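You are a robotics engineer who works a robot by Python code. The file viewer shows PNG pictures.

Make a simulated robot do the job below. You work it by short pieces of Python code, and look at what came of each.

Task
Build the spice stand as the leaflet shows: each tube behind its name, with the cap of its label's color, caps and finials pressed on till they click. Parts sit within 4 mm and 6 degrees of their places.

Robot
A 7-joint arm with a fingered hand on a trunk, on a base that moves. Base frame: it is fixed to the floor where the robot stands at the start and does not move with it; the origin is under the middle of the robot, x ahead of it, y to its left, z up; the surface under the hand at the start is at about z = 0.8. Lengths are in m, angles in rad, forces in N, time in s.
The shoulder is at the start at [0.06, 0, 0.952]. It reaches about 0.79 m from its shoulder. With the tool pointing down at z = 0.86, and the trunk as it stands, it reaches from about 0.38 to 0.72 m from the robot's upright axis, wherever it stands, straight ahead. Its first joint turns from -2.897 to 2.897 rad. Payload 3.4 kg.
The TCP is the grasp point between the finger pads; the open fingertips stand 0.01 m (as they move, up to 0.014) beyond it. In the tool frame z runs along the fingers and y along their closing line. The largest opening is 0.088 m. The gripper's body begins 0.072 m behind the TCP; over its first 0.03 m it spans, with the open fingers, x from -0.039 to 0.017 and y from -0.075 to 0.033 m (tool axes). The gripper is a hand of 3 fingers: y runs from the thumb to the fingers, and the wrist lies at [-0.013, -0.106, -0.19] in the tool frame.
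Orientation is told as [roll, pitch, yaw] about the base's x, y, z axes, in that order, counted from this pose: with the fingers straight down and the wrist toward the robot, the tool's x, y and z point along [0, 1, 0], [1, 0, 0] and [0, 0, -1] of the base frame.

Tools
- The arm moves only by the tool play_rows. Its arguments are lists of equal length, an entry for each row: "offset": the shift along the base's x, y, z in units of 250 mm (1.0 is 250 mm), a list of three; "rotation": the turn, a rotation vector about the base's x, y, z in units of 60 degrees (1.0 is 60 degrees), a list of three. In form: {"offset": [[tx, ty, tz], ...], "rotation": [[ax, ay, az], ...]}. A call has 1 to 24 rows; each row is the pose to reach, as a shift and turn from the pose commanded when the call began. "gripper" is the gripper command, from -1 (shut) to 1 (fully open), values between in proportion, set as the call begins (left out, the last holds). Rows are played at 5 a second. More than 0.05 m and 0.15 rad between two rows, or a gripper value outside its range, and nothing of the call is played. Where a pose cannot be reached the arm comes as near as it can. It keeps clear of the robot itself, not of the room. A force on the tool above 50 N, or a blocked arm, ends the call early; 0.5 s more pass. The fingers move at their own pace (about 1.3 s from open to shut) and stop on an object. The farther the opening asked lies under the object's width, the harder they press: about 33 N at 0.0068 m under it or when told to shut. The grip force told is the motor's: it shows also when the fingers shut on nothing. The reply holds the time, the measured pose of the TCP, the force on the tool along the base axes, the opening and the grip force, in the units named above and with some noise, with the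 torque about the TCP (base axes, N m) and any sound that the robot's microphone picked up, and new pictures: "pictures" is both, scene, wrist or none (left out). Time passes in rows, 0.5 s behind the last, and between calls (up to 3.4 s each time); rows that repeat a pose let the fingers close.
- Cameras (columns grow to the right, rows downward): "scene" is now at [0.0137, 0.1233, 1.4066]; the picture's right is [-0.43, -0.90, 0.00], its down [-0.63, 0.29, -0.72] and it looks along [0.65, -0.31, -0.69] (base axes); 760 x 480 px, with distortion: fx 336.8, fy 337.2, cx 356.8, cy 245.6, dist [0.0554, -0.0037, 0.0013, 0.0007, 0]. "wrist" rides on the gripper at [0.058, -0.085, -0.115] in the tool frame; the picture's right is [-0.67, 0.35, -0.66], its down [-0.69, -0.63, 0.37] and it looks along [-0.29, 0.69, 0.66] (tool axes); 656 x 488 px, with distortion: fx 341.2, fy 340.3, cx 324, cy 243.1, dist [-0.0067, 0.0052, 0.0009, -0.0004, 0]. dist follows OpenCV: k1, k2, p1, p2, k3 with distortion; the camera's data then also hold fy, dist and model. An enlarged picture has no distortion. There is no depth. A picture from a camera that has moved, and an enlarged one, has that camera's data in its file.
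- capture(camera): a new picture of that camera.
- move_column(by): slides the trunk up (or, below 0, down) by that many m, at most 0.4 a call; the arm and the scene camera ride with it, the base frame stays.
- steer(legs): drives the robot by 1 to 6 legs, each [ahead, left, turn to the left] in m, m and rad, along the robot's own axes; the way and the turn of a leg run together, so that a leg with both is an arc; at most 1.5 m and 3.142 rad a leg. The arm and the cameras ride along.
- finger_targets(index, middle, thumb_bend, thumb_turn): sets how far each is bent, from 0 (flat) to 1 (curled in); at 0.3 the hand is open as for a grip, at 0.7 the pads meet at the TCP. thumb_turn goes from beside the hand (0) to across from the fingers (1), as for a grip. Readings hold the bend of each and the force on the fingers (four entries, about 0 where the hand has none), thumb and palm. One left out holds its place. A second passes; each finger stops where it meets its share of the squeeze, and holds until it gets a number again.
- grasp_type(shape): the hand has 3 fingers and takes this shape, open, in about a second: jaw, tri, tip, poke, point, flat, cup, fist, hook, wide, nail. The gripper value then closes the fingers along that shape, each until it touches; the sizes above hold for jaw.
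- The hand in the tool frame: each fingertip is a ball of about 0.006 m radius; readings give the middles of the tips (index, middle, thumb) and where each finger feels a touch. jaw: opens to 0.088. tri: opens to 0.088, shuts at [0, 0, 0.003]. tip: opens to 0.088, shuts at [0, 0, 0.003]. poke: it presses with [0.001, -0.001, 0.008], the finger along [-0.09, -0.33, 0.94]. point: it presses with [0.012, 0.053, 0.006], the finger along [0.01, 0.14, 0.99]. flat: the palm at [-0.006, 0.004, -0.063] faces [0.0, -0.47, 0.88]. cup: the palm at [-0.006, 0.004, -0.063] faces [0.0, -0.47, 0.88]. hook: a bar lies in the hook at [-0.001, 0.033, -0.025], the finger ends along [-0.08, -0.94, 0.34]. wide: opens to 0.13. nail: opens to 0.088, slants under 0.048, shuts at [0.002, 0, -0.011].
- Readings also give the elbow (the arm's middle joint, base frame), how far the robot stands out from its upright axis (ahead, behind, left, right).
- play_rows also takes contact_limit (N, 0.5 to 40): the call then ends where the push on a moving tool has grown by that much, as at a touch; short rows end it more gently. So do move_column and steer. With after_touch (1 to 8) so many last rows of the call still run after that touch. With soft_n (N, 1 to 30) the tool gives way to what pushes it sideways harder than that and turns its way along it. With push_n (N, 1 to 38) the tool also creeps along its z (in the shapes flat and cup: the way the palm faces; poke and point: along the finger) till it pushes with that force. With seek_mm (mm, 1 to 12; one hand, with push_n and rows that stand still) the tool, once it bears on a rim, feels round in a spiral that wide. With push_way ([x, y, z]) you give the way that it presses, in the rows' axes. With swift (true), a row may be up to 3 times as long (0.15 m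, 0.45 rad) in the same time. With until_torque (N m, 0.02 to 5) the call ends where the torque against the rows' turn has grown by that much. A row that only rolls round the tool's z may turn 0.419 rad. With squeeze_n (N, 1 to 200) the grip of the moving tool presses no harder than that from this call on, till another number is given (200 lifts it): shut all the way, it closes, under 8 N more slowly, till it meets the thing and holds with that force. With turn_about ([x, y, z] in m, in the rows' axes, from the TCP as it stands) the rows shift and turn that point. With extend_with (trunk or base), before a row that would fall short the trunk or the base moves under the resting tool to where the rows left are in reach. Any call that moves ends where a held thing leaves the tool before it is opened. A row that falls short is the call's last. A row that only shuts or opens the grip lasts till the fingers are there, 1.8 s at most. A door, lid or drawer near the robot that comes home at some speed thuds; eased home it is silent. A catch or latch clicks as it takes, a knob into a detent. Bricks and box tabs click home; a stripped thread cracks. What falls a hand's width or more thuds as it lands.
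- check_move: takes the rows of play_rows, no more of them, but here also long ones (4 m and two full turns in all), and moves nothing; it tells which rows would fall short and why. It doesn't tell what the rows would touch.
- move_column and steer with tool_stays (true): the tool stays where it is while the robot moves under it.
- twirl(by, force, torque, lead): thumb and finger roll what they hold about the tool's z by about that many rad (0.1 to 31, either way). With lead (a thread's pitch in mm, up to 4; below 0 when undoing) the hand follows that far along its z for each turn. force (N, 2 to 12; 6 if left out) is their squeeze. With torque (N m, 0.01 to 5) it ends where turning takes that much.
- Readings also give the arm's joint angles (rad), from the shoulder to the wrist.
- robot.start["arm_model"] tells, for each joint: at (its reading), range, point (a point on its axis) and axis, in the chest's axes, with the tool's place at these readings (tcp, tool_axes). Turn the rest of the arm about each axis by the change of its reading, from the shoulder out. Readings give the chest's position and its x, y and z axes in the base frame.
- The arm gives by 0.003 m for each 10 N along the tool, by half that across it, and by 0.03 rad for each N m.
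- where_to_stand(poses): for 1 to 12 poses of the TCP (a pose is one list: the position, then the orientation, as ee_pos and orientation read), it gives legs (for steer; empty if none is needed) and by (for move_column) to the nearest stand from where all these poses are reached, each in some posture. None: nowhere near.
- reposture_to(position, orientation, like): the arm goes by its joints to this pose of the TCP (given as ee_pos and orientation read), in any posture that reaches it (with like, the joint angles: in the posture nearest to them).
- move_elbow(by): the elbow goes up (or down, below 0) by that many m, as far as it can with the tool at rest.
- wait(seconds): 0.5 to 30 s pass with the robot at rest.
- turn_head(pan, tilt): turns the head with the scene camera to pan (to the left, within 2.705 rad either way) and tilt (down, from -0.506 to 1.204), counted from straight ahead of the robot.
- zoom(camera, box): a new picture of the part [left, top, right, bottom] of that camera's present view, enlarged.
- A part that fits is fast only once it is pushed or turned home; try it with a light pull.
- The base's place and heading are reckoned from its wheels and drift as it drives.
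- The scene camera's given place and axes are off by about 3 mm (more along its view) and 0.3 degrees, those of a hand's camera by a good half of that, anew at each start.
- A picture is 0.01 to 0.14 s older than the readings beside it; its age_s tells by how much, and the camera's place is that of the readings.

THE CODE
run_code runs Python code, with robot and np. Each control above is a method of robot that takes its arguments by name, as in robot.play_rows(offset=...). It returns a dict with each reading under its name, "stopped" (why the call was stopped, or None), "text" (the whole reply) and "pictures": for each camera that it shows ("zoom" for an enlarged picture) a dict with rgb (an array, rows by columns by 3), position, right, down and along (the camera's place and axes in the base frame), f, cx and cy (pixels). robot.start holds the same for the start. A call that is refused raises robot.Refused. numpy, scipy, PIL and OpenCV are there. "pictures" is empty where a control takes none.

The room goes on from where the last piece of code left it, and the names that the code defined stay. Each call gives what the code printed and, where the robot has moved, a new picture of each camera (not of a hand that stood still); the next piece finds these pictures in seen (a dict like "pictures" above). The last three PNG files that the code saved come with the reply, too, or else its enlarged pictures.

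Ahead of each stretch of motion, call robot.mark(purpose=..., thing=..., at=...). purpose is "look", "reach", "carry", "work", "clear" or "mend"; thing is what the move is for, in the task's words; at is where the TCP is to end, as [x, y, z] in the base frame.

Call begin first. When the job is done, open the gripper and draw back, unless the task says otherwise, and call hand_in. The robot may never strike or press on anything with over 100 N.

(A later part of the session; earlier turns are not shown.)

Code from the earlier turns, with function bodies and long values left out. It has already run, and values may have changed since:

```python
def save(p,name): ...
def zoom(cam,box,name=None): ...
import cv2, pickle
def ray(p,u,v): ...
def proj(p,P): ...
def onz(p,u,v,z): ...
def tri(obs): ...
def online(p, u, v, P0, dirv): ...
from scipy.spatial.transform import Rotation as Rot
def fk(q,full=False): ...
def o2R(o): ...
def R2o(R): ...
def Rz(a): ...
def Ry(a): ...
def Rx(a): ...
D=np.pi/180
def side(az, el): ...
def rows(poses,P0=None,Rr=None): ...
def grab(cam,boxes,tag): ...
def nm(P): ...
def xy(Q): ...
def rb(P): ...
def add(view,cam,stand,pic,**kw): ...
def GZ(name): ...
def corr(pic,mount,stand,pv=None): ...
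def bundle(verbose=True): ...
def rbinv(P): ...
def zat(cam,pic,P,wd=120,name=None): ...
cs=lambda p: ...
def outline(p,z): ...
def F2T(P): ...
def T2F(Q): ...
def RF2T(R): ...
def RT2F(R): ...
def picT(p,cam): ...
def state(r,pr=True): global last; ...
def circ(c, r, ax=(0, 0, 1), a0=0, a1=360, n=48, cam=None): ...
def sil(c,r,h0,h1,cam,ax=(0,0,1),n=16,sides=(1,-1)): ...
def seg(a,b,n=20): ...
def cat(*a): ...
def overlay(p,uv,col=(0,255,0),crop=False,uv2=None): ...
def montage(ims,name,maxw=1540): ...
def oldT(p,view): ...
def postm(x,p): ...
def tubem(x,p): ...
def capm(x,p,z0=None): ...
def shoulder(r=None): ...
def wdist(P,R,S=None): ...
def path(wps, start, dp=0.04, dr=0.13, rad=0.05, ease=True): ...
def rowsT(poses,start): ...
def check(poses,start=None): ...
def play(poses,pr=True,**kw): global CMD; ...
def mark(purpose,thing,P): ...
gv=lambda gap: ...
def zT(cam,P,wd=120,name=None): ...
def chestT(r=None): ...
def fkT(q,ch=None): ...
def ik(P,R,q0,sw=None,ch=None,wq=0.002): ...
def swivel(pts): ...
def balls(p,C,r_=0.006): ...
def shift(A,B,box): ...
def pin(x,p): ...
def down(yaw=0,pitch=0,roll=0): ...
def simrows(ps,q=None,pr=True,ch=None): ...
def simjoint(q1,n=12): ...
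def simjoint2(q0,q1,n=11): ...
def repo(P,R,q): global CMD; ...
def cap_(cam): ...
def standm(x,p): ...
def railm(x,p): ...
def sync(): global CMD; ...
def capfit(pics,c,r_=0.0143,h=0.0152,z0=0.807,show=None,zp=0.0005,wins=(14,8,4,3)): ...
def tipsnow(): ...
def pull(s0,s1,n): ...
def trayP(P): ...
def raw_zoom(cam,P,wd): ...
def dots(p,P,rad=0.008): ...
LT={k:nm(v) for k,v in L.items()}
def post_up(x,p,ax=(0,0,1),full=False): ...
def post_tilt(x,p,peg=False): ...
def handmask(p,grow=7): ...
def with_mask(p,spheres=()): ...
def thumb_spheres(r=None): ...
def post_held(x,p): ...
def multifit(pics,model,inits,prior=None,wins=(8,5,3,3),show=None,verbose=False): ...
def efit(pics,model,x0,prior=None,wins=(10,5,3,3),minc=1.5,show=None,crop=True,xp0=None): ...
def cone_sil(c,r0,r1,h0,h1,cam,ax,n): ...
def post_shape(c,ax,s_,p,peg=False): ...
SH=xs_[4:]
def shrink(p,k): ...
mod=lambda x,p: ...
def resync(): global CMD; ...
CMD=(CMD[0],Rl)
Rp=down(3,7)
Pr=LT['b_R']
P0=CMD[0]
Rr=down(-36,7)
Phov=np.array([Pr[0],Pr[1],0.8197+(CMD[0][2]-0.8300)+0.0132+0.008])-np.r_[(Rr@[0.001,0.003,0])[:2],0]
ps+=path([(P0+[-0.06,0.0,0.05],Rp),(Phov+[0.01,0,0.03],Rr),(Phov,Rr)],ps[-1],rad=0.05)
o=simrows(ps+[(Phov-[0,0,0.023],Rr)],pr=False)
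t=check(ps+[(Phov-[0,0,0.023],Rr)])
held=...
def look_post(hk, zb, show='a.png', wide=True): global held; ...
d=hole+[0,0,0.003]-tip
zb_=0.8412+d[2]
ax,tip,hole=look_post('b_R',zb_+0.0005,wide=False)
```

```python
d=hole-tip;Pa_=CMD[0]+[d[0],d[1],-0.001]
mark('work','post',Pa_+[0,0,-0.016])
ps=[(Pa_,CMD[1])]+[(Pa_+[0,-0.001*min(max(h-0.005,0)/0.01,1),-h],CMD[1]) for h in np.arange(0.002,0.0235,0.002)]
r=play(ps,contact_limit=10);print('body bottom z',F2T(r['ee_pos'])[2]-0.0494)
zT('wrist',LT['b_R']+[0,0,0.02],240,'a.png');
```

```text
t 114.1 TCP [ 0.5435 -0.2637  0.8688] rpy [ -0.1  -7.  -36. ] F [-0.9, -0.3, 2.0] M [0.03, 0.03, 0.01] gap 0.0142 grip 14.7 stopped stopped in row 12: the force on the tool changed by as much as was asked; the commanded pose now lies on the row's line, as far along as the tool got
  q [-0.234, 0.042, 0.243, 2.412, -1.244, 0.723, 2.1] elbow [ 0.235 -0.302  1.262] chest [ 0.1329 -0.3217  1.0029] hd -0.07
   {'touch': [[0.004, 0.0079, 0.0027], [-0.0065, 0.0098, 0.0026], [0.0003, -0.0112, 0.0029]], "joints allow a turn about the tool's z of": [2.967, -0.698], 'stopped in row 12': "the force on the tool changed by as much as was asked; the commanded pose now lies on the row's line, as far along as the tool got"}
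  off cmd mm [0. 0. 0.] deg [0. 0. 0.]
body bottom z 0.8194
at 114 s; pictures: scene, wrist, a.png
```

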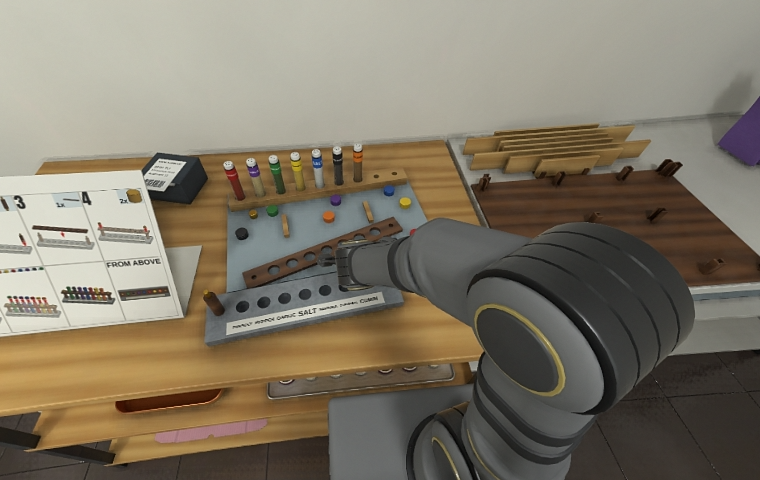

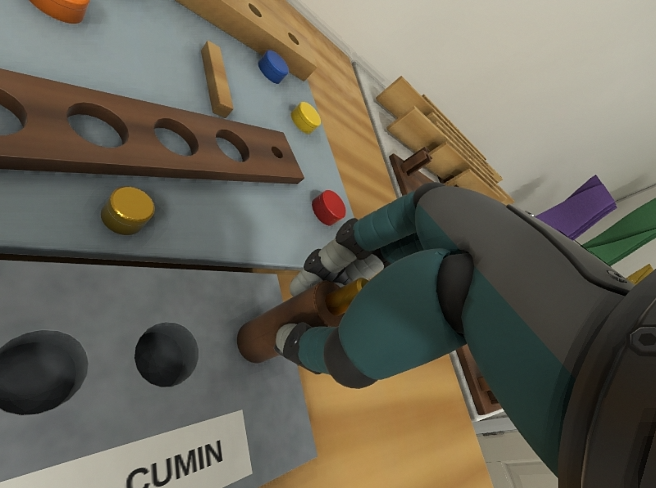

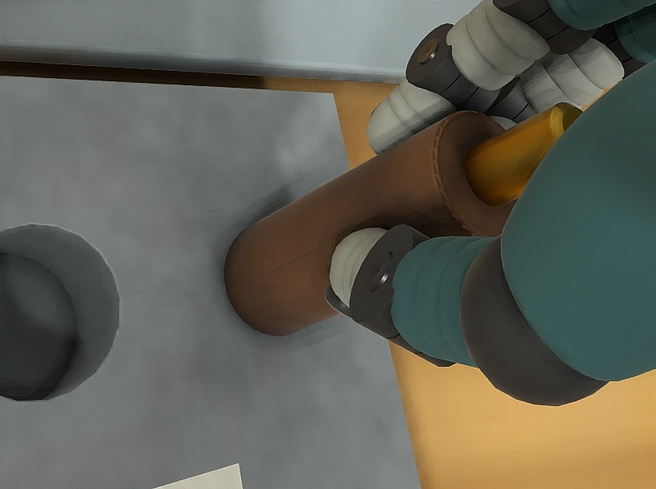

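```python
Sf=cap_('scene');Wf=cap_('wrist')
hl=onz(Sf,255,276.5,0.816);hr=onz(Wf,277,153,0.816);print(hl,hr,np.linalg.norm(hl-hr))
cR=(hl+hr)/2;yawR=np.arctan2(hr[0]-hl[0],hl[1]-hr[1])
zl=zT('scene',hl+[0.01,-0.06,0],130);zw=zT('wrist',hr+[-0.02,0.08,0],330)
x,inf=efit([zl,zw],railm,[cR[0],cR[1],yawR,0.816],prior=[1,1,1,0.0003],wins=(14,8,4,3));print(x,x[2]/D,inf)
cR=np.array([x[0],x[1],0.8065]);yawR=x[2]
Rg=down(yawR/D,0);Pg=cR+[0,0,0.0105]
CMD=(CMD[0],Rr);resync()
mark('clear','post',CMD[0]+[0,0,0.06])
r=play([(CMD[0]+[0,0,0.001],CMD[1])]*2,gripper=gv(0.045),pr=False)
ps=path([(CMD[0]+[0,0,0.055],CMD[1]),(Pg+[0,0,0.085],Rg),(Pg+[0,0,0.04],Rg)],CMD,rad=0.03)
o=simrows(ps+[(Pg,Rg)],pr=False);print(np.array(o)[::3].round(2),o[-1].round(2));t=check(ps+[(Pg,Rg)])
if 'every' in t:
    mark('reach','rail',Pg);r=play(ps,gripper=gv(0.068));print(r['fingertips'])
```

```text
[0.5815 0.0168 0.816 ] [ 0.6993 -0.3079  0.816 ] 0.34543016907471574
[ 0.6407 -0.1445  0.3501  0.8155] 20.06020720642951 {'n': 234, 'of': 432, 'inl': 0.79, 'med': 0.48}
resync mm [-0.3 -0.8 -1.9]
[[-0.23 -0.02  0.24  2.4  -1.16  0.74  2.  ]
 [-0.24 -0.05  0.21  2.3  -1.02  0.61  1.6 ]
 [-0.18  0.09  0.22  2.14 -0.84  0.37  1.09]
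 [ 0.09  0.33  0.5   1.94 -0.53  0.29  0.44]
 [-0.24  0.47  0.13  1.97 -0.66  0.08  0.62]] [-0.24  0.47  0.13  1.97 -0.66  0.08  0.62]
check: every row is in reach
t 118.2 TCP [ 0.6401 -0.144   0.8571] rpy [-0.4 -0.2 19.9] F [-0.8, 0.8, -0.1] M [-0.03, 0.01, 0.0] gap 0.0682 grip 0.1 stopped None
  q [-0.091, 0.377, 0.3, 1.963, -0.557, 0.195, 0.497] elbow [ 0.319 -0.301  1.233] chest [ 0.1333 -0.3216  1.003 ] hd -0.08
   {"joints allow a turn about the tool's z of": [2.618, -2.443]}
  off cmd mm [-0.6  0.5  0.1] deg [-0.32 -0.3  -0.16]
[[0.0068, 0.0397, 0.004], [-0.0071, 0.0401, 0.0033], [-0.0001, -0.04, 0.0038]]
at 118 s; pictures: scene, wrist, 395_zoom.png, 397_zoom.png
```

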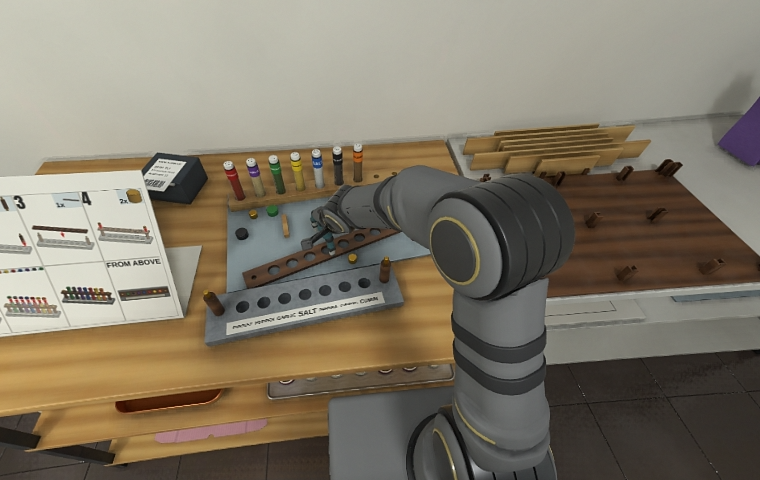

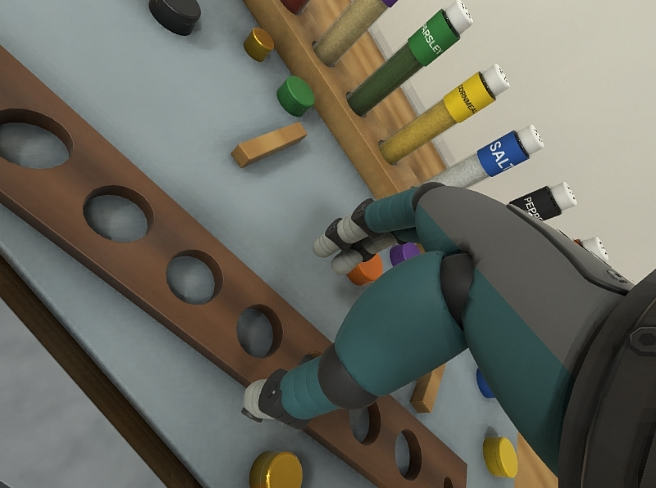

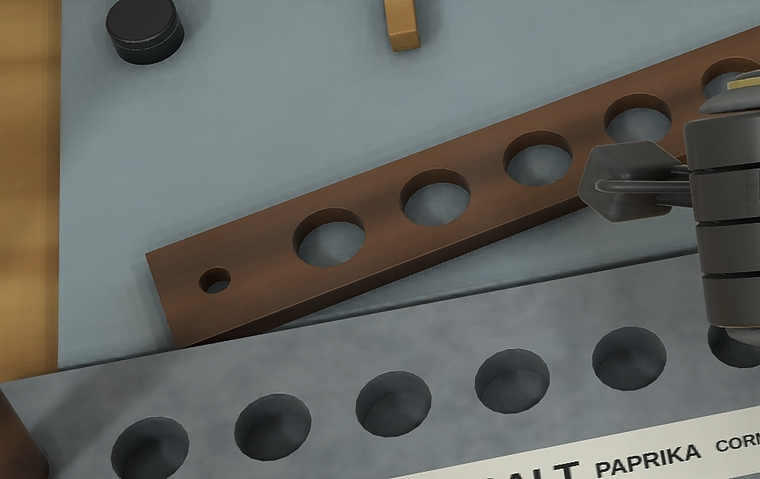

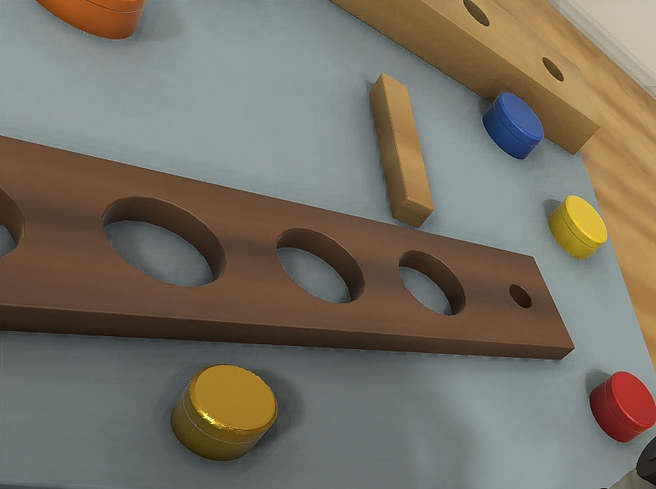

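```python
print('sw',swivel(fkT(np.array(last['joint angles']))[2])/D)
zsL=zT('scene',LT['b_1']+[0,0.0,0.03],120);zsR=zT('scene',LT['b_7']+[0,0.0,0.03],120)
def standm_big(x,p):
    c0=LT['b_4'];return cat(*[circ(c0+Rz(x[2])@(LT[f'b_{i}']-c0)+[x[0],x[1],x[3]],0.0136,n=32) for i in range(1,8)])
xs,inf=efit([zsL,zsR],standm_big,[0,0,0,0],prior=[1,1,1,1e-5],wins=(14,8,4,3));print('stand',xs,inf)
def standP(k,xs): return LT['b_4']+Rz(xs[2])@(LT[k]-LT['b_4'])+[xs[0],xs[1],xs[3]]
PIN={};out=[]
for k,z_ in (('b_L',zsL),('b_R',zsR)):
    h=standP(k,xs);mod=lambda x,p:post_shape([x[0],x[1],h[2]+0.0602],[0,0,1],SH,p)
    x,inf=efit([z_],mod,h[:2],wins=(8,5,3,3));PIN[k]=x-h[:2];print(k,(PIN[k]*1000).round(2),inf);out.append(overlay(z_,proj(z_,mod(x,z_)[0]),crop=True))
montage(out,'a.png')
def rail_edges(c,R_,n=14):
    o=[circ(c+R_@[0,0.04317*i,0],0.0138,R_[:,2],n=28) for i in range(-3,4)]+[circ(c+R_@[0,s_*0.1746,0],0.0058,R_[:,2],n=14) for s_ in (1,-1)]
    o+=[seg(c+R_@[0.024,-0.19,0],c+R_@[0.024,0.19,0],40)]
    return cat(*o)
Wf=with_mask(zT('wrist',cR+[0,0.05,0],420),thumb_spheres())
x,inf=efit([Wf],lambda x,p:rail_edges(np.array([x[0],x[1],x[3]]),Rz(x[2])),[cR[0],cR[1],yawR,0.8158],wins=(10,6,4,3),show='b.png');print(x,x[2]/D,inf)
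xr=x
```

```text
sw -6.2632962196143085
stand [ 0.0005 -0.0001  0.0007 -0.    ] {'n': 210, 'of': 448, 'inl': 1.0, 'med': 0.12}
b_L [-0.53  0.53] {'n': 122, 'of': 122, 'inl': 0.93, 'med': 0.35}
b_R [-0.06  0.15] {'n': 122, 'of': 122, 'inl': 0.93, 'med': 0.33}
[ 0.6413 -0.1443  0.3558  0.8156] 20.384263398222114 {'n': 135, 'of': 264, 'inl': 0.96, 'med': 0.23}
at 118 s; pictures: a.png, b.png
```

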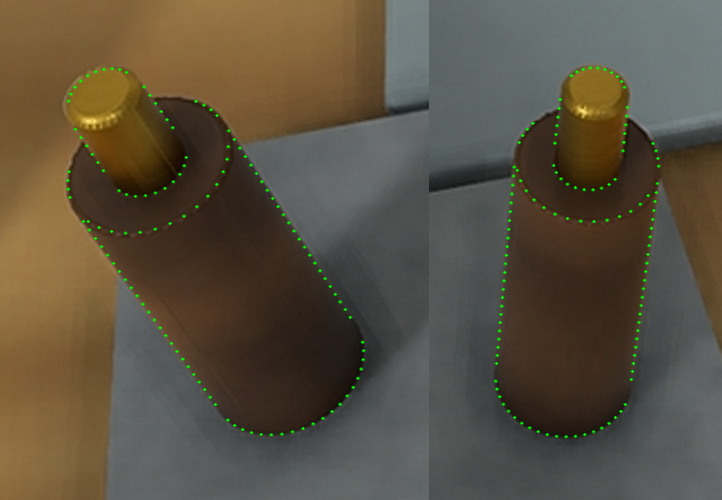

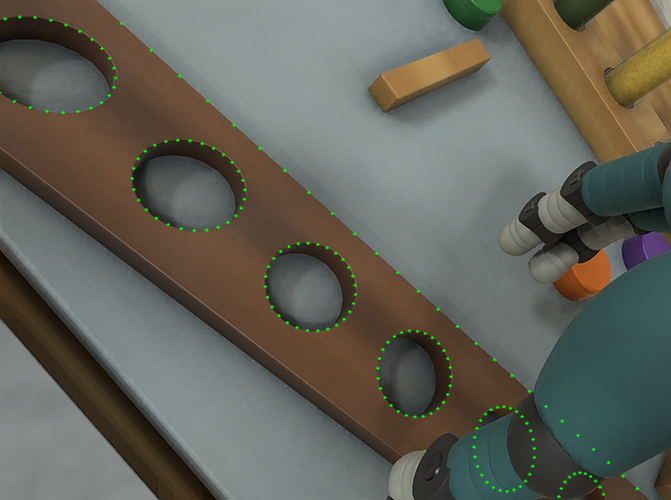

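```python
P,R=state(last,False);dyaw=xr[2]-R2o(R)[2];Rg=Rz(dyaw)@CMD[1]
d=np.array([xr[0],xr[1],0])-(P+R@np.array([0.0003,0.001,0]))*[1,1,0];Pg=CMD[0]+d;Pg[2]=0.8065+0.0105;print(d,dyaw/D)
r=robot.move_elbow(by=-0.035);state(r);print('sw',swivel(fkT(np.array(last['joint angles']))[2])/D)
ps=path([(Pg+[0,0,0.02],Rg),(Pg+[0,0,0.007],Rg)],CMD,dp=0.012)
o=simrows(ps,pr=False);print(o[-1].round(2))
r=play(ps,pr=False)
r=play(path([(Pg+[0,0,-0.004],Rg)],CMD,dp=0.0015,ease=False),contact_limit=3);print(r['fingertips'])
zT('wrist',CMD[0],300,'a.png');
```

```text
[ 0.0004 -0.0009  0.    ] 0.4858898663891278
t 119.7 TCP [ 0.6413 -0.1442  0.8566] rpy [-0.4 -0.2 19.9] F [-1.0, 0.0, 0.5] M [-0.03, 0.0, 0.04] gap 0.0682 grip 0.0 stopped None
  q [0.546, 0.644, 1.072, 1.962, -1.403, 0.49, 1.075] elbow [ 0.354 -0.386  1.202] chest [ 0.1334 -0.3219  1.0034] hd -0.07
sw -32.035762398841044
[ 0.48  0.7   0.98  1.97 -1.57  0.45  1.21]
t 123.6 TCP [ 0.6409 -0.1451  0.8188] rpy [-0.4 -0.4 20.5] F [0.2, -1.0, 2.3] M [0.03, -0.09, -0.06] gap 0.0686 grip 0.0 stopped stopped in row 8: the force on the tool changed by as much as was asked; the commanded pose now lies on the row's line, as far along as the tool got
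  q [0.468, 0.71, 0.963, 1.976, -1.628, 0.447, 1.267] elbow [ 0.371 -0.381  1.187] chest [ 0.1332 -0.3219  1.0026] hd -0.08
   {'touch': [None, [-0.0084, 0.0404, 0.0101], None], "joints allow a turn about the tool's z of": [2.618, -0.175], 'stopped in row 8': "the force on the tool changed by as much as was asked; the commanded pose now lies on the row's line, as far along as the tool got"}
  off cmd mm [0. 0. 0.] deg [0. 0. 0.]
[[0.0068, 0.0397, 0.004], [-0.0071, 0.0401, 0.0033], [-0.0001, -0.04, 0.0038]]
at 124 s; pictures: scene, wrist, a.png
```

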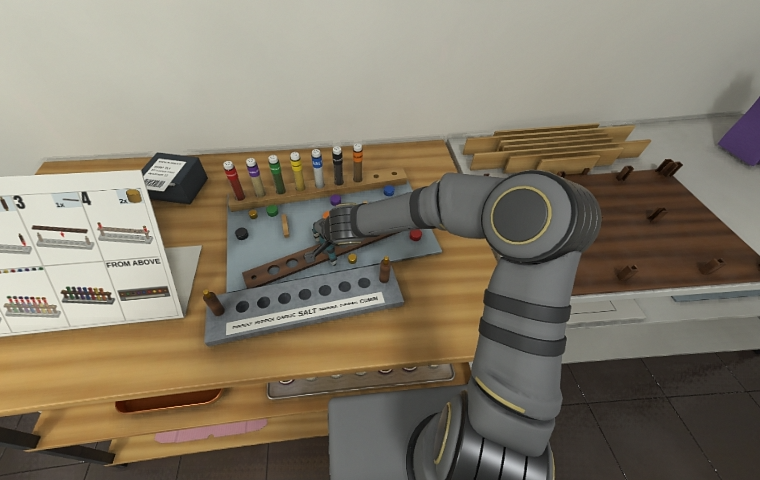

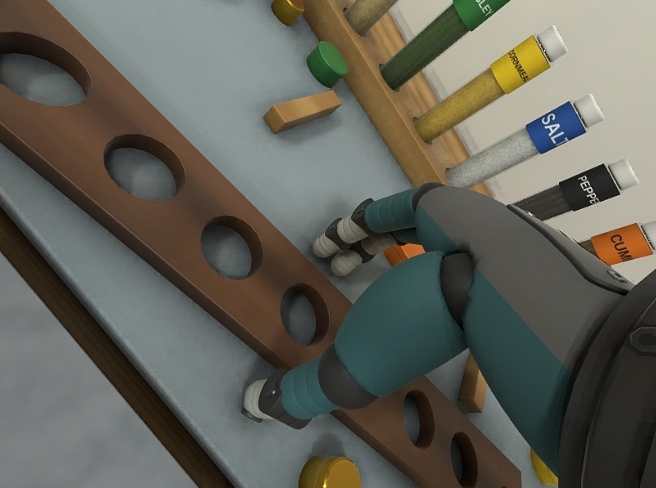

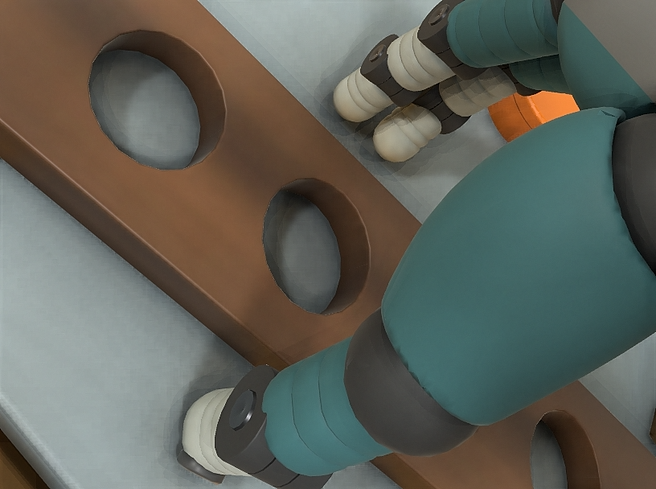

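```python
CMD=(CMD[0],Rg);resync()
r=play([CMD]*7,gripper=-1,squeeze_n=25);print(r['fingertips'],r['finger forces'])
zT('wrist',CMD[0],300,'a.png');
```

```text
resync mm [-0.1  0.  -1.4]
t 125.8 TCP [ 0.641  -0.1447  0.8174] rpy [-0.3 -0.1 20.4] F [1.5, -0.1, 2.3] M [0.01, 0.02, -0.02] gap 0.038 grip 25.0 stopped None
  q [0.469, 0.71, 0.965, 1.974, -1.616, 0.449, 1.253] elbow [ 0.372 -0.383  1.188] chest [ 0.1333 -0.3218  1.0026] hd -0.08
   {'mean force': [0.46, 0.09, 1.84], 'touch': [[0.0076, 0.0235, 0.0034], [-0.0077, 0.024, 0.0038], [0.0004, -0.0245, 0.0031]], "joints allow a turn about the tool's z of": [2.618, -0.175]}
  off cmd mm [0.2 0.4 0. ] deg [-0.3  -0.17 -0.13]
[[0.0081, 0.027, 0.003], [-0.0068, 0.0269, 0.0033], [0.0002, -0.0268, 0.0019]] [12.4, 12.2, 0.1, 0.0, 25.3, 0.2]
at 126 s; pictures: scene, wrist, a.png
```

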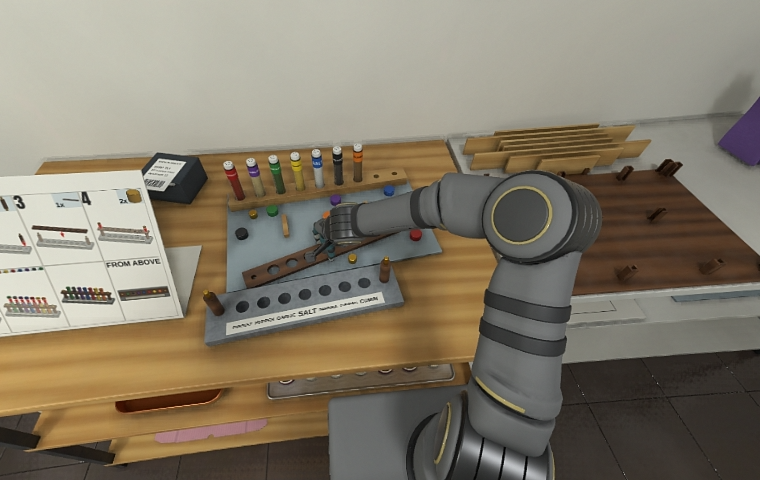

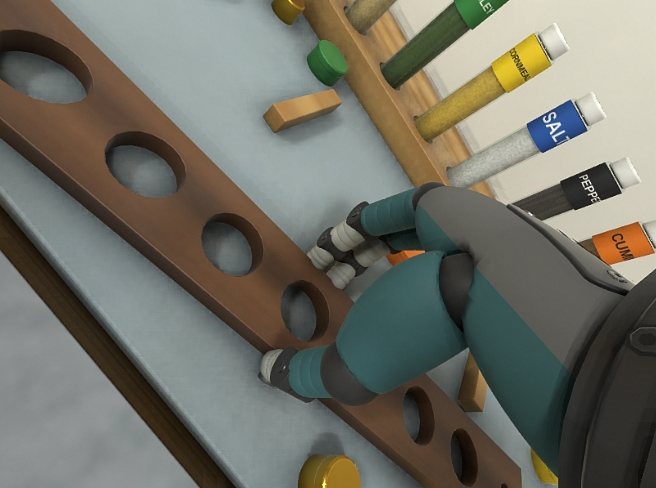

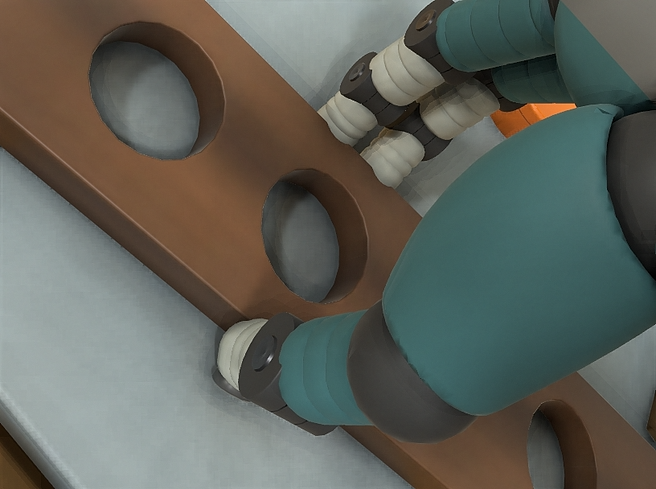

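```python
hL=standP('b_L',xs)+np.r_[PIN['b_L'],0];hR=standP('b_R',xs)+np.r_[PIN['b_R'],0];cS=(hL+hR)/2;yawS=np.arctan2(hR[0]-hL[0],hL[1]-hR[1]);print(cS,yawS/D,np.linalg.norm(hL-hR))
Rs_=down(yawS/D,0);Phov=np.array([cS[0],cS[1],0.8197+0.078+0.010+0.0105]);P0=CMD[0]
ps=path([(P0+[0,0,0.03],Rg)],CMD,dp=0.008)[:-2]
ps+=path([(np.array([P0[0],P0[1],0.935]),Rg),(Phov+[0,0,0.018],Rs_),(Phov,Rs_)],ps[-1],rad=0.03,dp=0.02,dr=0.05)
print(len(ps));o=simrows(ps+[(Phov-[0,0,0.028],Rs_)],pr=False);print(np.array(o)[::4].round(2),o[-1].round(2));t=check(ps)
if 'every' in t:
    mark('carry','rail',Phov-[0,0,0.028]);r=play(ps);print(r['fingertips'],r['finger forces'])
```

```text
[ 0.5227 -0.0935  0.8197] 7.018290726935775 0.3494174313096427
18
[[ 0.48  0.71  0.98  1.97 -1.59  0.45  1.23]
 [ 0.55  0.67  1.07  1.96 -1.43  0.48  1.08]
 [ 0.73  0.61  1.34  1.91 -1.15  0.64  0.82]
 [ 0.82  0.37  1.51  2.08 -1.08  0.65  1.11]
 [ 0.89  0.21  1.7   2.2  -1.04  0.67  1.38]] [ 0.6   0.27  1.41  2.24 -1.24  0.66  1.57]
check: every row is in reach
t 129.9 TCP [ 0.5237 -0.0941  0.9185] rpy [-0.2  0.2  6.7] F [0.6, -0.3, -0.7] M [0.02, 0.02, 0.0] gap 0.0377 grip 24.8 stopped None
  q [0.908, 0.108, 1.677, 2.208, -0.927, 0.593, 1.321] elbow [ 0.238 -0.318  1.262] chest [ 0.1335 -0.3218  1.0029] hd -0.08
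   {'touch': [[0.0082, 0.0239, 0.0033], [-0.0074, 0.0229, 0.003], [0.0009, -0.0233, 0.0029]], "joints allow a turn about the tool's z of": [2.793, -3.84]}
  off cmd mm [ 1.  -0.7  0.3] deg [-0.2   0.21 -0.35]
[[0.0081, 0.027, 0.003], [-0.0068, 0.0269, 0.0033], [-0.0009, -0.0283, 0.0032]] [11.7, 11.7, 0.0, 0.0, 23.5, 0.0]
at 130 s; pictures: scene, wrist
```

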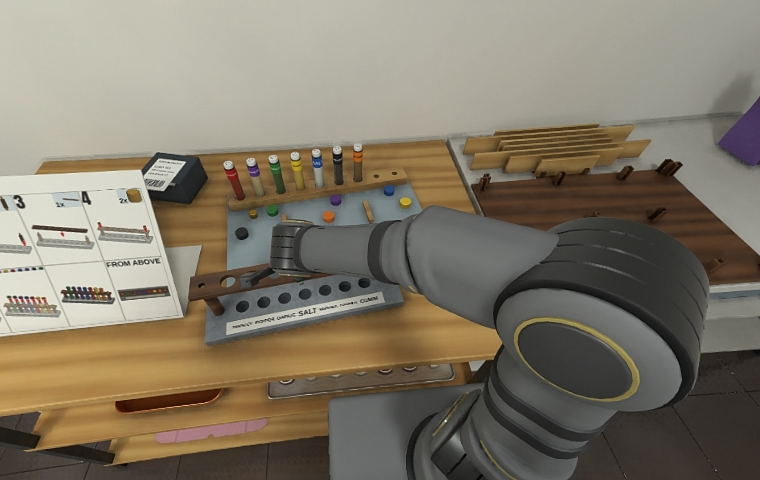

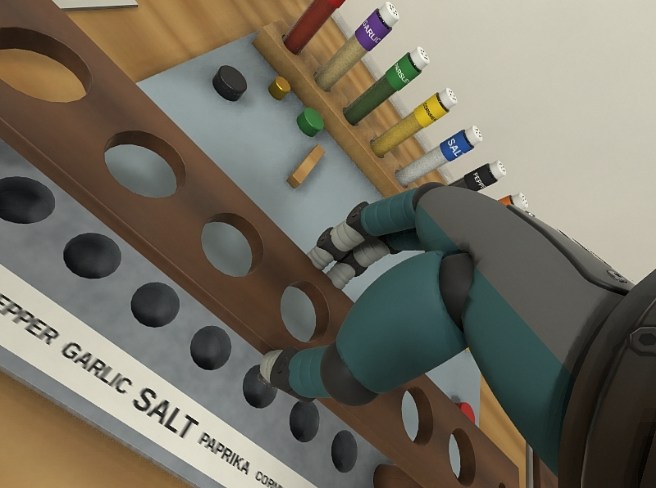

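```python
def R3(x): return Rz(x[0])@Rot.from_rotvec([x[1],x[2],0]).as_matrix()
def polymask(p,polys):
    q=dict(p);m=(~p['mask']).astype(np.uint8) if 'mask' in p else np.zeros(p['rgb'].shape[:2],np.uint8)
    for P_ in polys: cv2.fillPoly(m,[cv2.convexHull(proj(p,P_).astype(np.int32))],1)
    q['mask']=m==0;return q
def rail_box(c,R_,g=0.001): return np.array([c+R_@[a*(0.024+g),b*0.1955,z_] for a in (1,-1) for b in np.linspace(-1,0.8,5) for z_ in (g,-0.010-g)])
rail_in=None
def look_rail(show=True):
    global rail_in
    P,R=state(last,False)
    zs=[with_mask(zoom_raw,thumb_spheres()) for zoom_raw in [picT(zoom('wrist',b),'wrist') for b in ([0,0,280,210],[0,150,280,360],[160,190,400,370],[230,330,490,488])]]
    x0=np.r_[P+[0,0,-0.0005],R2o(R)[2],0,0] if rail_in is None else np.r_[P+R@rail_in[0],R2o(R)[2]+rail_in[1][0],rail_in[1][1:]]
    mod=lambda x,p:cat(*[circ(x[:3]+R3(x[3:])@[0,0.04317*i,0],0.0138,R3(x[3:])[:,2],n=36) for i in range(-3,4)])
    x,inf=efit(zs,mod,x0,wins=(20,12,8,4,3));c=x[:3];R_=R3(x[3:]);rail_in=(R.T@(c-P),x[3:]-[R2o(R)[2],0,0])
    zs2=[polymask(z_,[rail_box(c,R_)]) for z_ in zs[1:]]
    def smod(y,p): return cat(*[circ(LT['b_4']+y[:3]+R3(y[3:])@(LT[f'b_{i}']-LT['b_4']),0.0136,R3(y[3:])[:,2],n=36) for i in range(1,8)])
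    y,inf2=efit(zs2,smod,[0.002,0,0,0,0,0],prior=[1,1,1,1,0.01,0.003],wins=(14,8,4,3))
    print('rail',c,(x[3:]/D).round(2),inf,'\nstand',y[:3],(y[3:]/D).round(2),inf2)
    Rs=R3(y[3:]);out={}
    for k,s_ in (('b_L',1),('b_R',-1)):
        pin=LT['b_4']+y[:3]+Rs@(LT[k]-LT['b_4']+np.r_[PIN[k],0.078]);hole=c+R_@[0,s_*0.1746,-0.010];out[k]=pin-hole;print(k,'pin-hole mm',(out[k]*1000).round(1))
    if show: montage([overlay(z_,proj(z_,mod(x,z_)[0]),uv2=proj(z_,smod(y,z_)[0])) for z_ in zs],'a.png')
    # head camera, left end
    zl=zT('scene',LT['b_L']+[0,-0.03,0.05],110,'b.png')
    xs_,i3=efit([polymask(zl,[rail_box(c,R_,0.003)])],standm_big,[0,0,0,0],prior=[1,1,0.001,1e-5],wins=(10,6,4,3))
    hl_=c+R_@[0,0.1746,0]-y[:3];xh,i4=efit([zl],lambda x,p:cat(circ([x[0],x[1],hl_[2]],0.0058,n=24),circ(np.array([x[0],x[1],hl_[2]])-R_@[0,0.0451,0],0.0138,n=24)),hl_[:2],wins=(10,6,4,3))
    print('scene: left pin-hole mm',((standP('b_L',xs_)[:2]+PIN['b_L']-xh)*1000).round(1),i4)
    return out,x
off,xrl=look_rail()
```

```text
rail [ 0.5241 -0.0927  0.9159] [ 6.97  0.53 -0.35] {'n': 295, 'of': 1008, 'inl': 0.91, 'med': 0.3} 
stand [ 0.0013 -0.0005 -0.0002] [ 0.07 -0.05 -0.02] {'n': 252, 'of': 756, 'inl': 1.0, 'med': 0.18}
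b_L pin-hole mm [ -1.   -1.  -10.2]
b_R pin-hole mm [-0.5 -1.2 -6.6]
scene: left pin-hole mm [-1.2 -1. ] {'n': 48, 'of': 48, 'inl': 0.94, 'med': 0.43}
at 130 s; pictures: a.png, b.png
```

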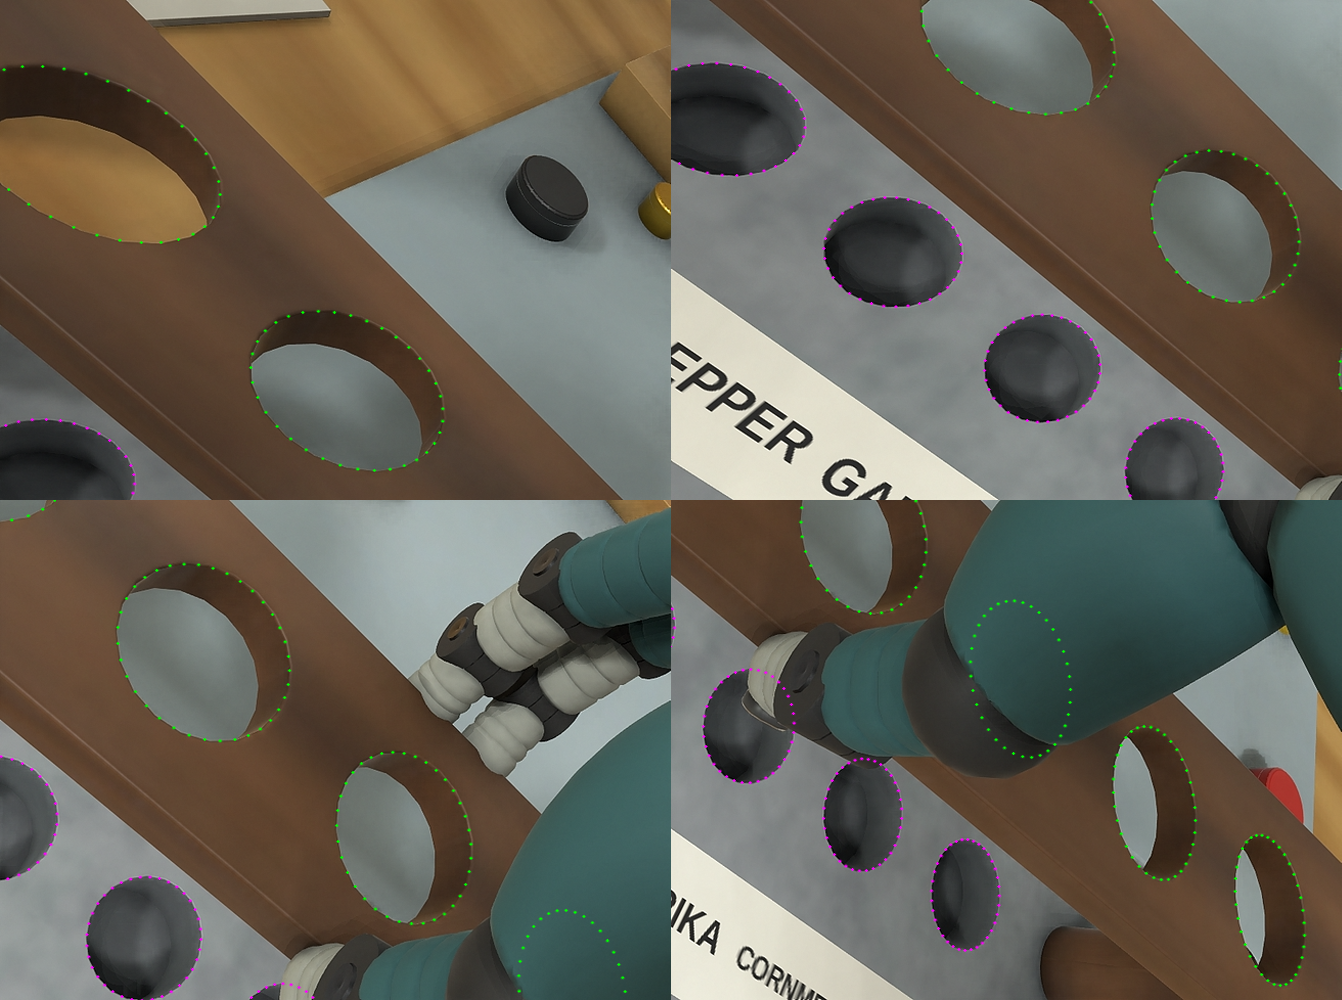

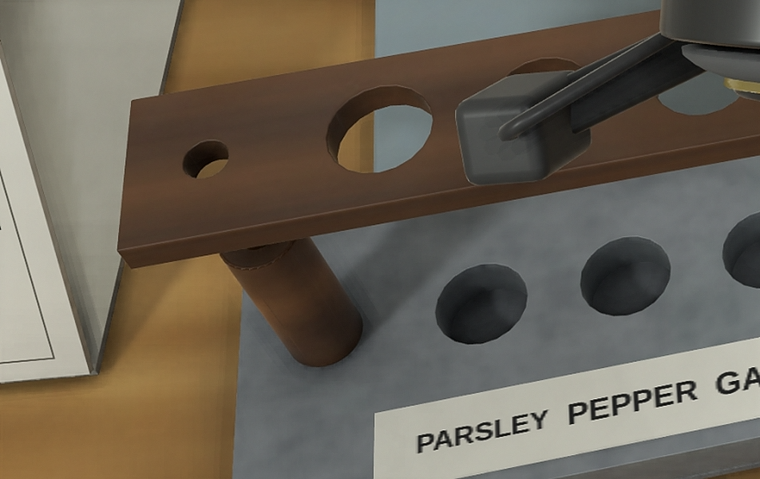

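```python
def rail_corr(off,dz):
    m_=(off['b_L']+off['b_R'])/2;df=off['b_L']-off['b_R'];u=Rz(yawS)@[1,0,0]
    dyaw=-(df@u)/0.349;droll=df[2]/0.349
    return CMD[0]+[m_[0],m_[1],m_[2]+dz],Rot.from_rotvec(u*droll+[0,0,dyaw]).as_matrix()@CMD[1]
tg=rail_corr(off,0.0025)
r=play(path([tg],CMD,dp=0.004))
off,xrl=look_rail(False)
```

```text
t 131.0 TCP [ 0.5216 -0.0948  0.9121] rpy [-0.9 -0.2  6.9] F [0.2, -0.2, -0.8] M [0.03, 0.0, 0.0] gap 0.0377 grip 24.9 stopped None
  q [0.798, 0.113, 1.578, 2.22, -0.983, 0.595, 1.374] elbow [ 0.24  -0.321  1.262] chest [ 0.1335 -0.3218  1.0034] hd -0.08
   {'touch': [[0.0075, 0.0239, 0.0035], [-0.0069, 0.0242, 0.0028], [-0.0001, -0.0241, 0.0025]], "joints allow a turn about the tool's z of": [2.793, -4.014]}
  off cmd mm [-0.4 -0.3 -0.2] deg [-0.31 -0.21 -0.2 ]
rail [ 0.5231 -0.0936  0.9102] [ 6.97  0.02 -0.63] {'n': 298, 'of': 1008, 'inl': 0.91, 'med': 0.33} 
stand [ 0.0012 -0.0006 -0.0001] [ 0.15  0.03 -0.  ] {'n': 216, 'of': 756, 'inl': 1.0, 'med': 0.19}
b_L pin-hole mm [-0.3 -0.3 -2.6]
b_R pin-hole mm [ 0.6 -0.4 -2.6]
scene: left pin-hole mm [-0.2 -0.3] {'n': 48, 'of': 48, 'inl': 0.92, 'med': 0.35}
at 131 s; pictures: scene, wrist, b.png
```

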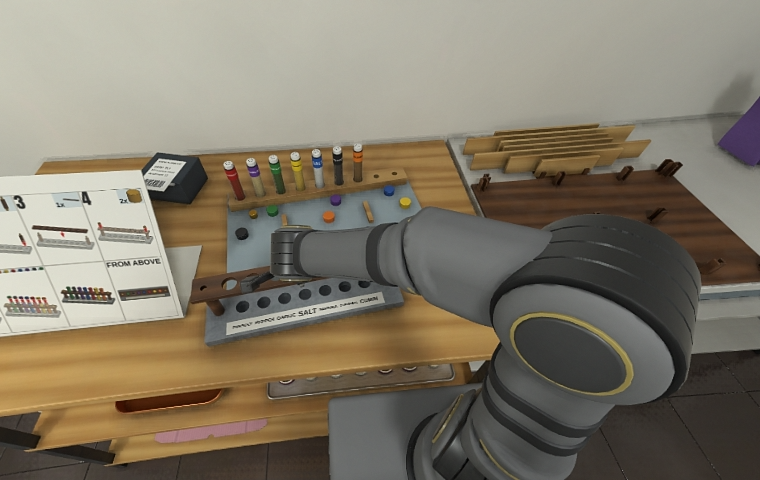

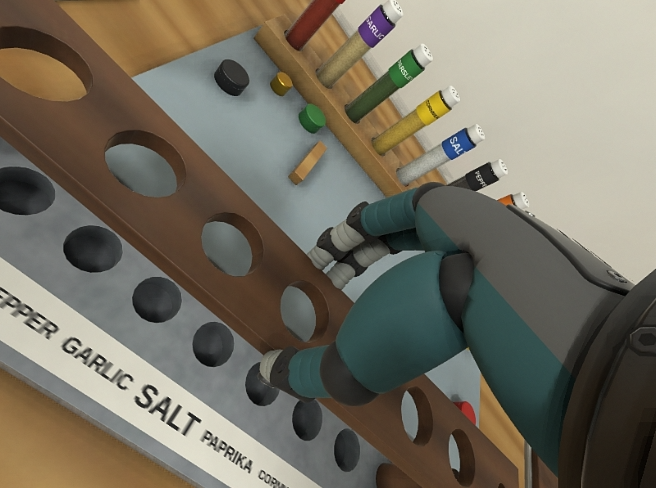

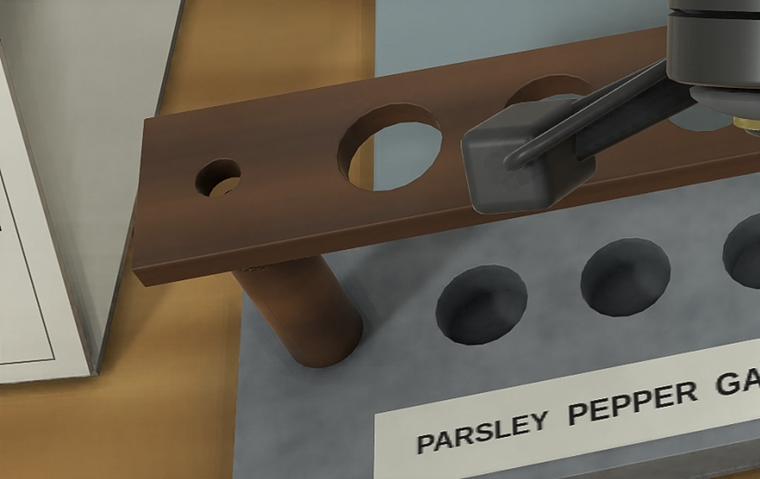

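```python
Pt_,Rt_=rail_corr(off,0.0015)
mark('work','rail',Pt_-[0,0,0.0195])
r=play([(Pt_,Rt_)]+[(Pt_-[0,0,h],Rt_) for h in (0.0015,0.003,0.0045,0.006,0.0075)],contact_limit=3)
roll0=rail_in[1][1]
off,xrl=look_rail(False)
if not r['stopped'] and abs(rail_in[1][1]-roll0)<0.4*D:
    r=play([(CMD[0]-[0,0,h],Rt_) for h in np.arange(0.002,0.0165,0.002)],contact_limit=6)
    off,xrl=look_rail(False)
```

```text
t 132.8 TCP [ 0.5217 -0.0942  0.9035] rpy [-0.8 -0.2  6.9] F [0.2, -0.5, -1.4] M [0.0, 0.05, 0.01] gap 0.0373 grip 25.2 stopped None
  q [0.649, 0.138, 1.435, 2.231, -1.049, 0.593, 1.435] elbow [ 0.249 -0.32   1.259] chest [ 0.1335 -0.3218  1.0034] hd -0.08
   {'touch': [[0.008, 0.0242, 0.0026], [-0.0075, 0.0239, 0.0026], [0.0015, -0.0242, 0.0027]], "joints allow a turn about the tool's z of": [2.967, -4.014]}
  off cmd mm [-0.4  0.7 -0.2] deg [-0.2  -0.2  -0.36]
rail [ 0.5228 -0.0934  0.9016] [ 6.56  2.09 -0.7 ] {'n': 293, 'of': 1008, 'inl': 0.92, 'med': 0.31} 
stand [ 0.0007 -0.001   0.0001] [0.1  0.   0.05] {'n': 183, 'of': 756, 'inl': 1.0, 'med': 0.2}
b_L pin-hole mm [-1.4 -1.3 -0.2]
b_R pin-hole mm [ 1.6 -1.4 12.5]
scene: left pin-hole mm [-1.5 -1. ] {'n': 48, 'of': 48, 'inl': 0.81, 'med': 0.51}
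at 133 s; pictures: scene, wrist, b.png
```

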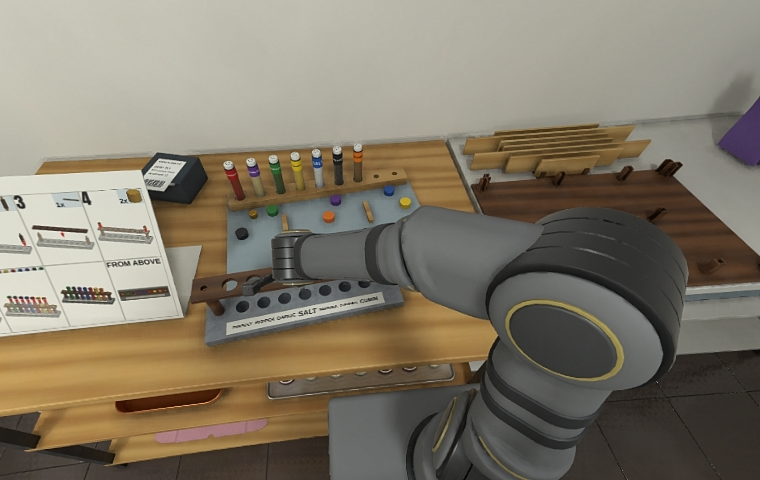

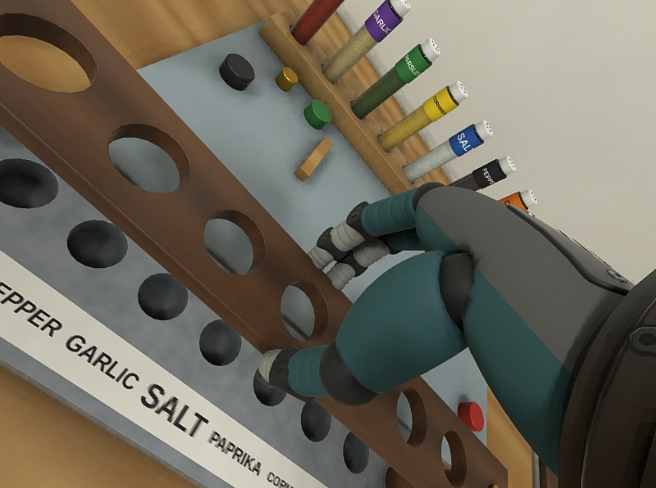

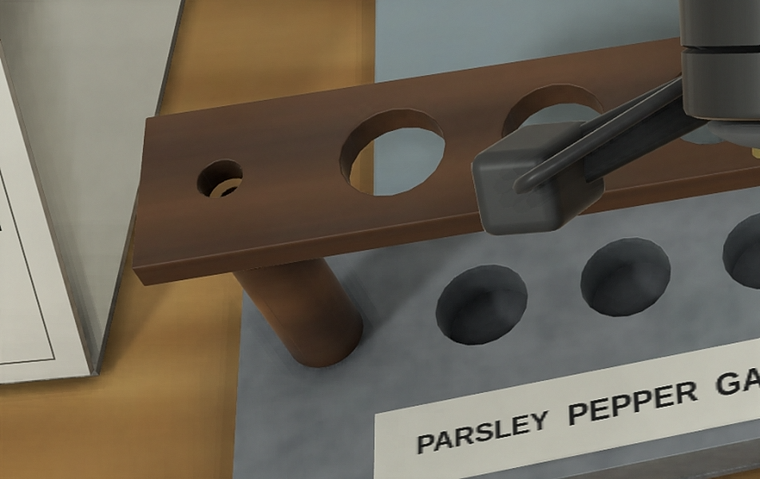

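```python
u=Rz(yawS)@[1,0,0];mark('mend','rail',CMD[0])
P1=CMD[0]+[0,0,0.0015];R1=Rot.from_rotvec(u*0.4*D).as_matrix()@CMD[1]
P2=P1+[0.0001,-0.0013,0];R2=Rz(0.49*D)@R1
r=play([(P1,R1),(P2,R2),(P2,R2)])
off,xrl=look_rail(False)
```

```text
t 133.9 TCP [ 0.5218 -0.0957  0.905 ] rpy [-0.4  0.1  7.5] F [0.2, 0.4, -0.7] M [0.02, -0.01, 0.04] gap 0.0373 grip 25.0 stopped None
  q [0.73, 0.115, 1.492, 2.236, -1.002, 0.56, 1.384] elbow [ 0.241 -0.318  1.26 ] chest [ 0.1335 -0.3218  1.0034] hd -0.08
   {'touch': [[0.0084, 0.0246, 0.0038], [-0.007, 0.0238, 0.0023], [0.0007, -0.0241, 0.0036]], "joints allow a turn about the tool's z of": [2.967, -4.014]}
  off cmd mm [-0.4  0.5 -0.2] deg [-0.23  0.03 -0.28]
rail [ 0.5224 -0.0932  0.9027] [ 7.09  0.55 -0.59] {'n': 297, 'of': 1008, 'inl': 0.91, 'med': 0.3} 
stand [ 0.0004  0.0012 -0.0001] [0.17 0.04 0.05] {'n': 184, 'of': 756, 'inl': 0.99, 'med': 0.2}
b_L pin-hole mm [0.  1.  3.3]
b_R pin-hole mm [0.4 0.9 6.4]
scene: left pin-hole mm [-0.1  1.1] {'n': 48, 'of': 48, 'inl': 0.94, 'med': 0.29}
at 134 s; pictures: scene, wrist, b.png
```

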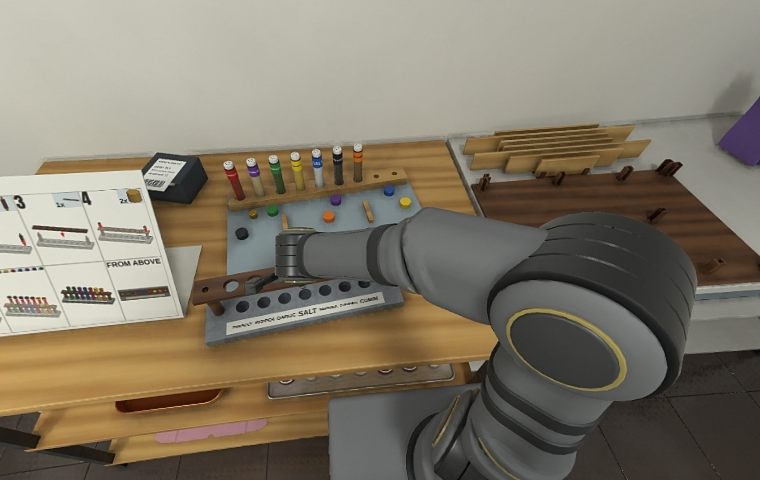

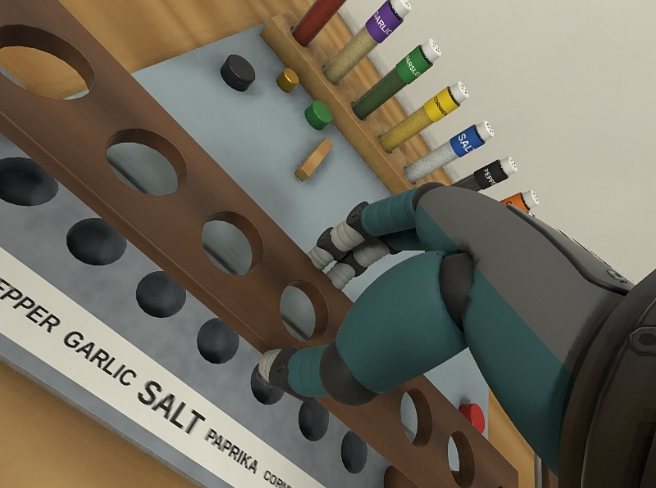

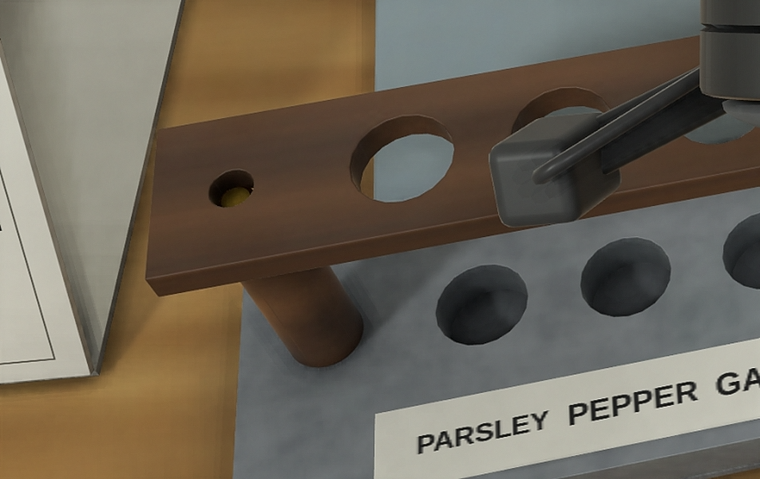

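```python
R1=Rot.from_rotvec(-u*0.4*D).as_matrix()@CMD[1];P1=CMD[0]+[0.0002,0.0006,0]
mark('work','rail',P1-[0,0,0.013])
r=play([(P1-[0,0,h],R1) for h in np.arange(0.002,0.0185,0.002)],contact_limit=7)
off,xrl=look_rail(False)
```

```text
t 136.4 TCP [ 0.5228 -0.0963  0.8922] rpy [-0.4  0.1  7.5] F [0.2, 0.0, 1.2] M [-0.02, 0.0, -0.04] gap 0.0372 grip 24.9 stopped stopped in row 9: the force on the tool changed by as much as was asked; the commanded pose now lies on the row's line, as far along as the tool got
  q [0.56, 0.18, 1.339, 2.246, -1.134, 0.581, 1.496] elbow [ 0.254 -0.322  1.259] chest [ 0.1334 -0.3219  1.0033] hd -0.07
   {'touch': [[0.0068, 0.0241, 0.0038], [-0.0077, 0.024, 0.0033], [0.0002, -0.0244, 0.0033]], "joints allow a turn about the tool's z of": [2.967, -4.014], 'stopped in row 9': "the force on the tool changed by as much as was asked; the commanded pose now lies on the row's line, as far along as the tool got"}
  off cmd mm [0. 0. 0.] deg [0. 0. 0.]
rail [ 0.5236 -0.0937  0.8901] [ 7.29  0.01 -0.22] {'n': 299, 'of': 1008, 'inl': 0.92, 'med': 0.3} 
stand [0.0007 0.0002 0.0004] [0.07 0.03 0.03] {'n': 136, 'of': 756, 'inl': 1.0, 'med': 0.21}
b_L pin-hole mm [-0.   0.8 18.1]
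b_R pin-hole mm [-1.4  0.4 17.9]
scene: left pin-hole mm [0.1 0.8] {'n': 47, 'of': 48, 'inl': 0.77, 'med': 0.27}
at 136 s; pictures: scene, wrist, b.png
```

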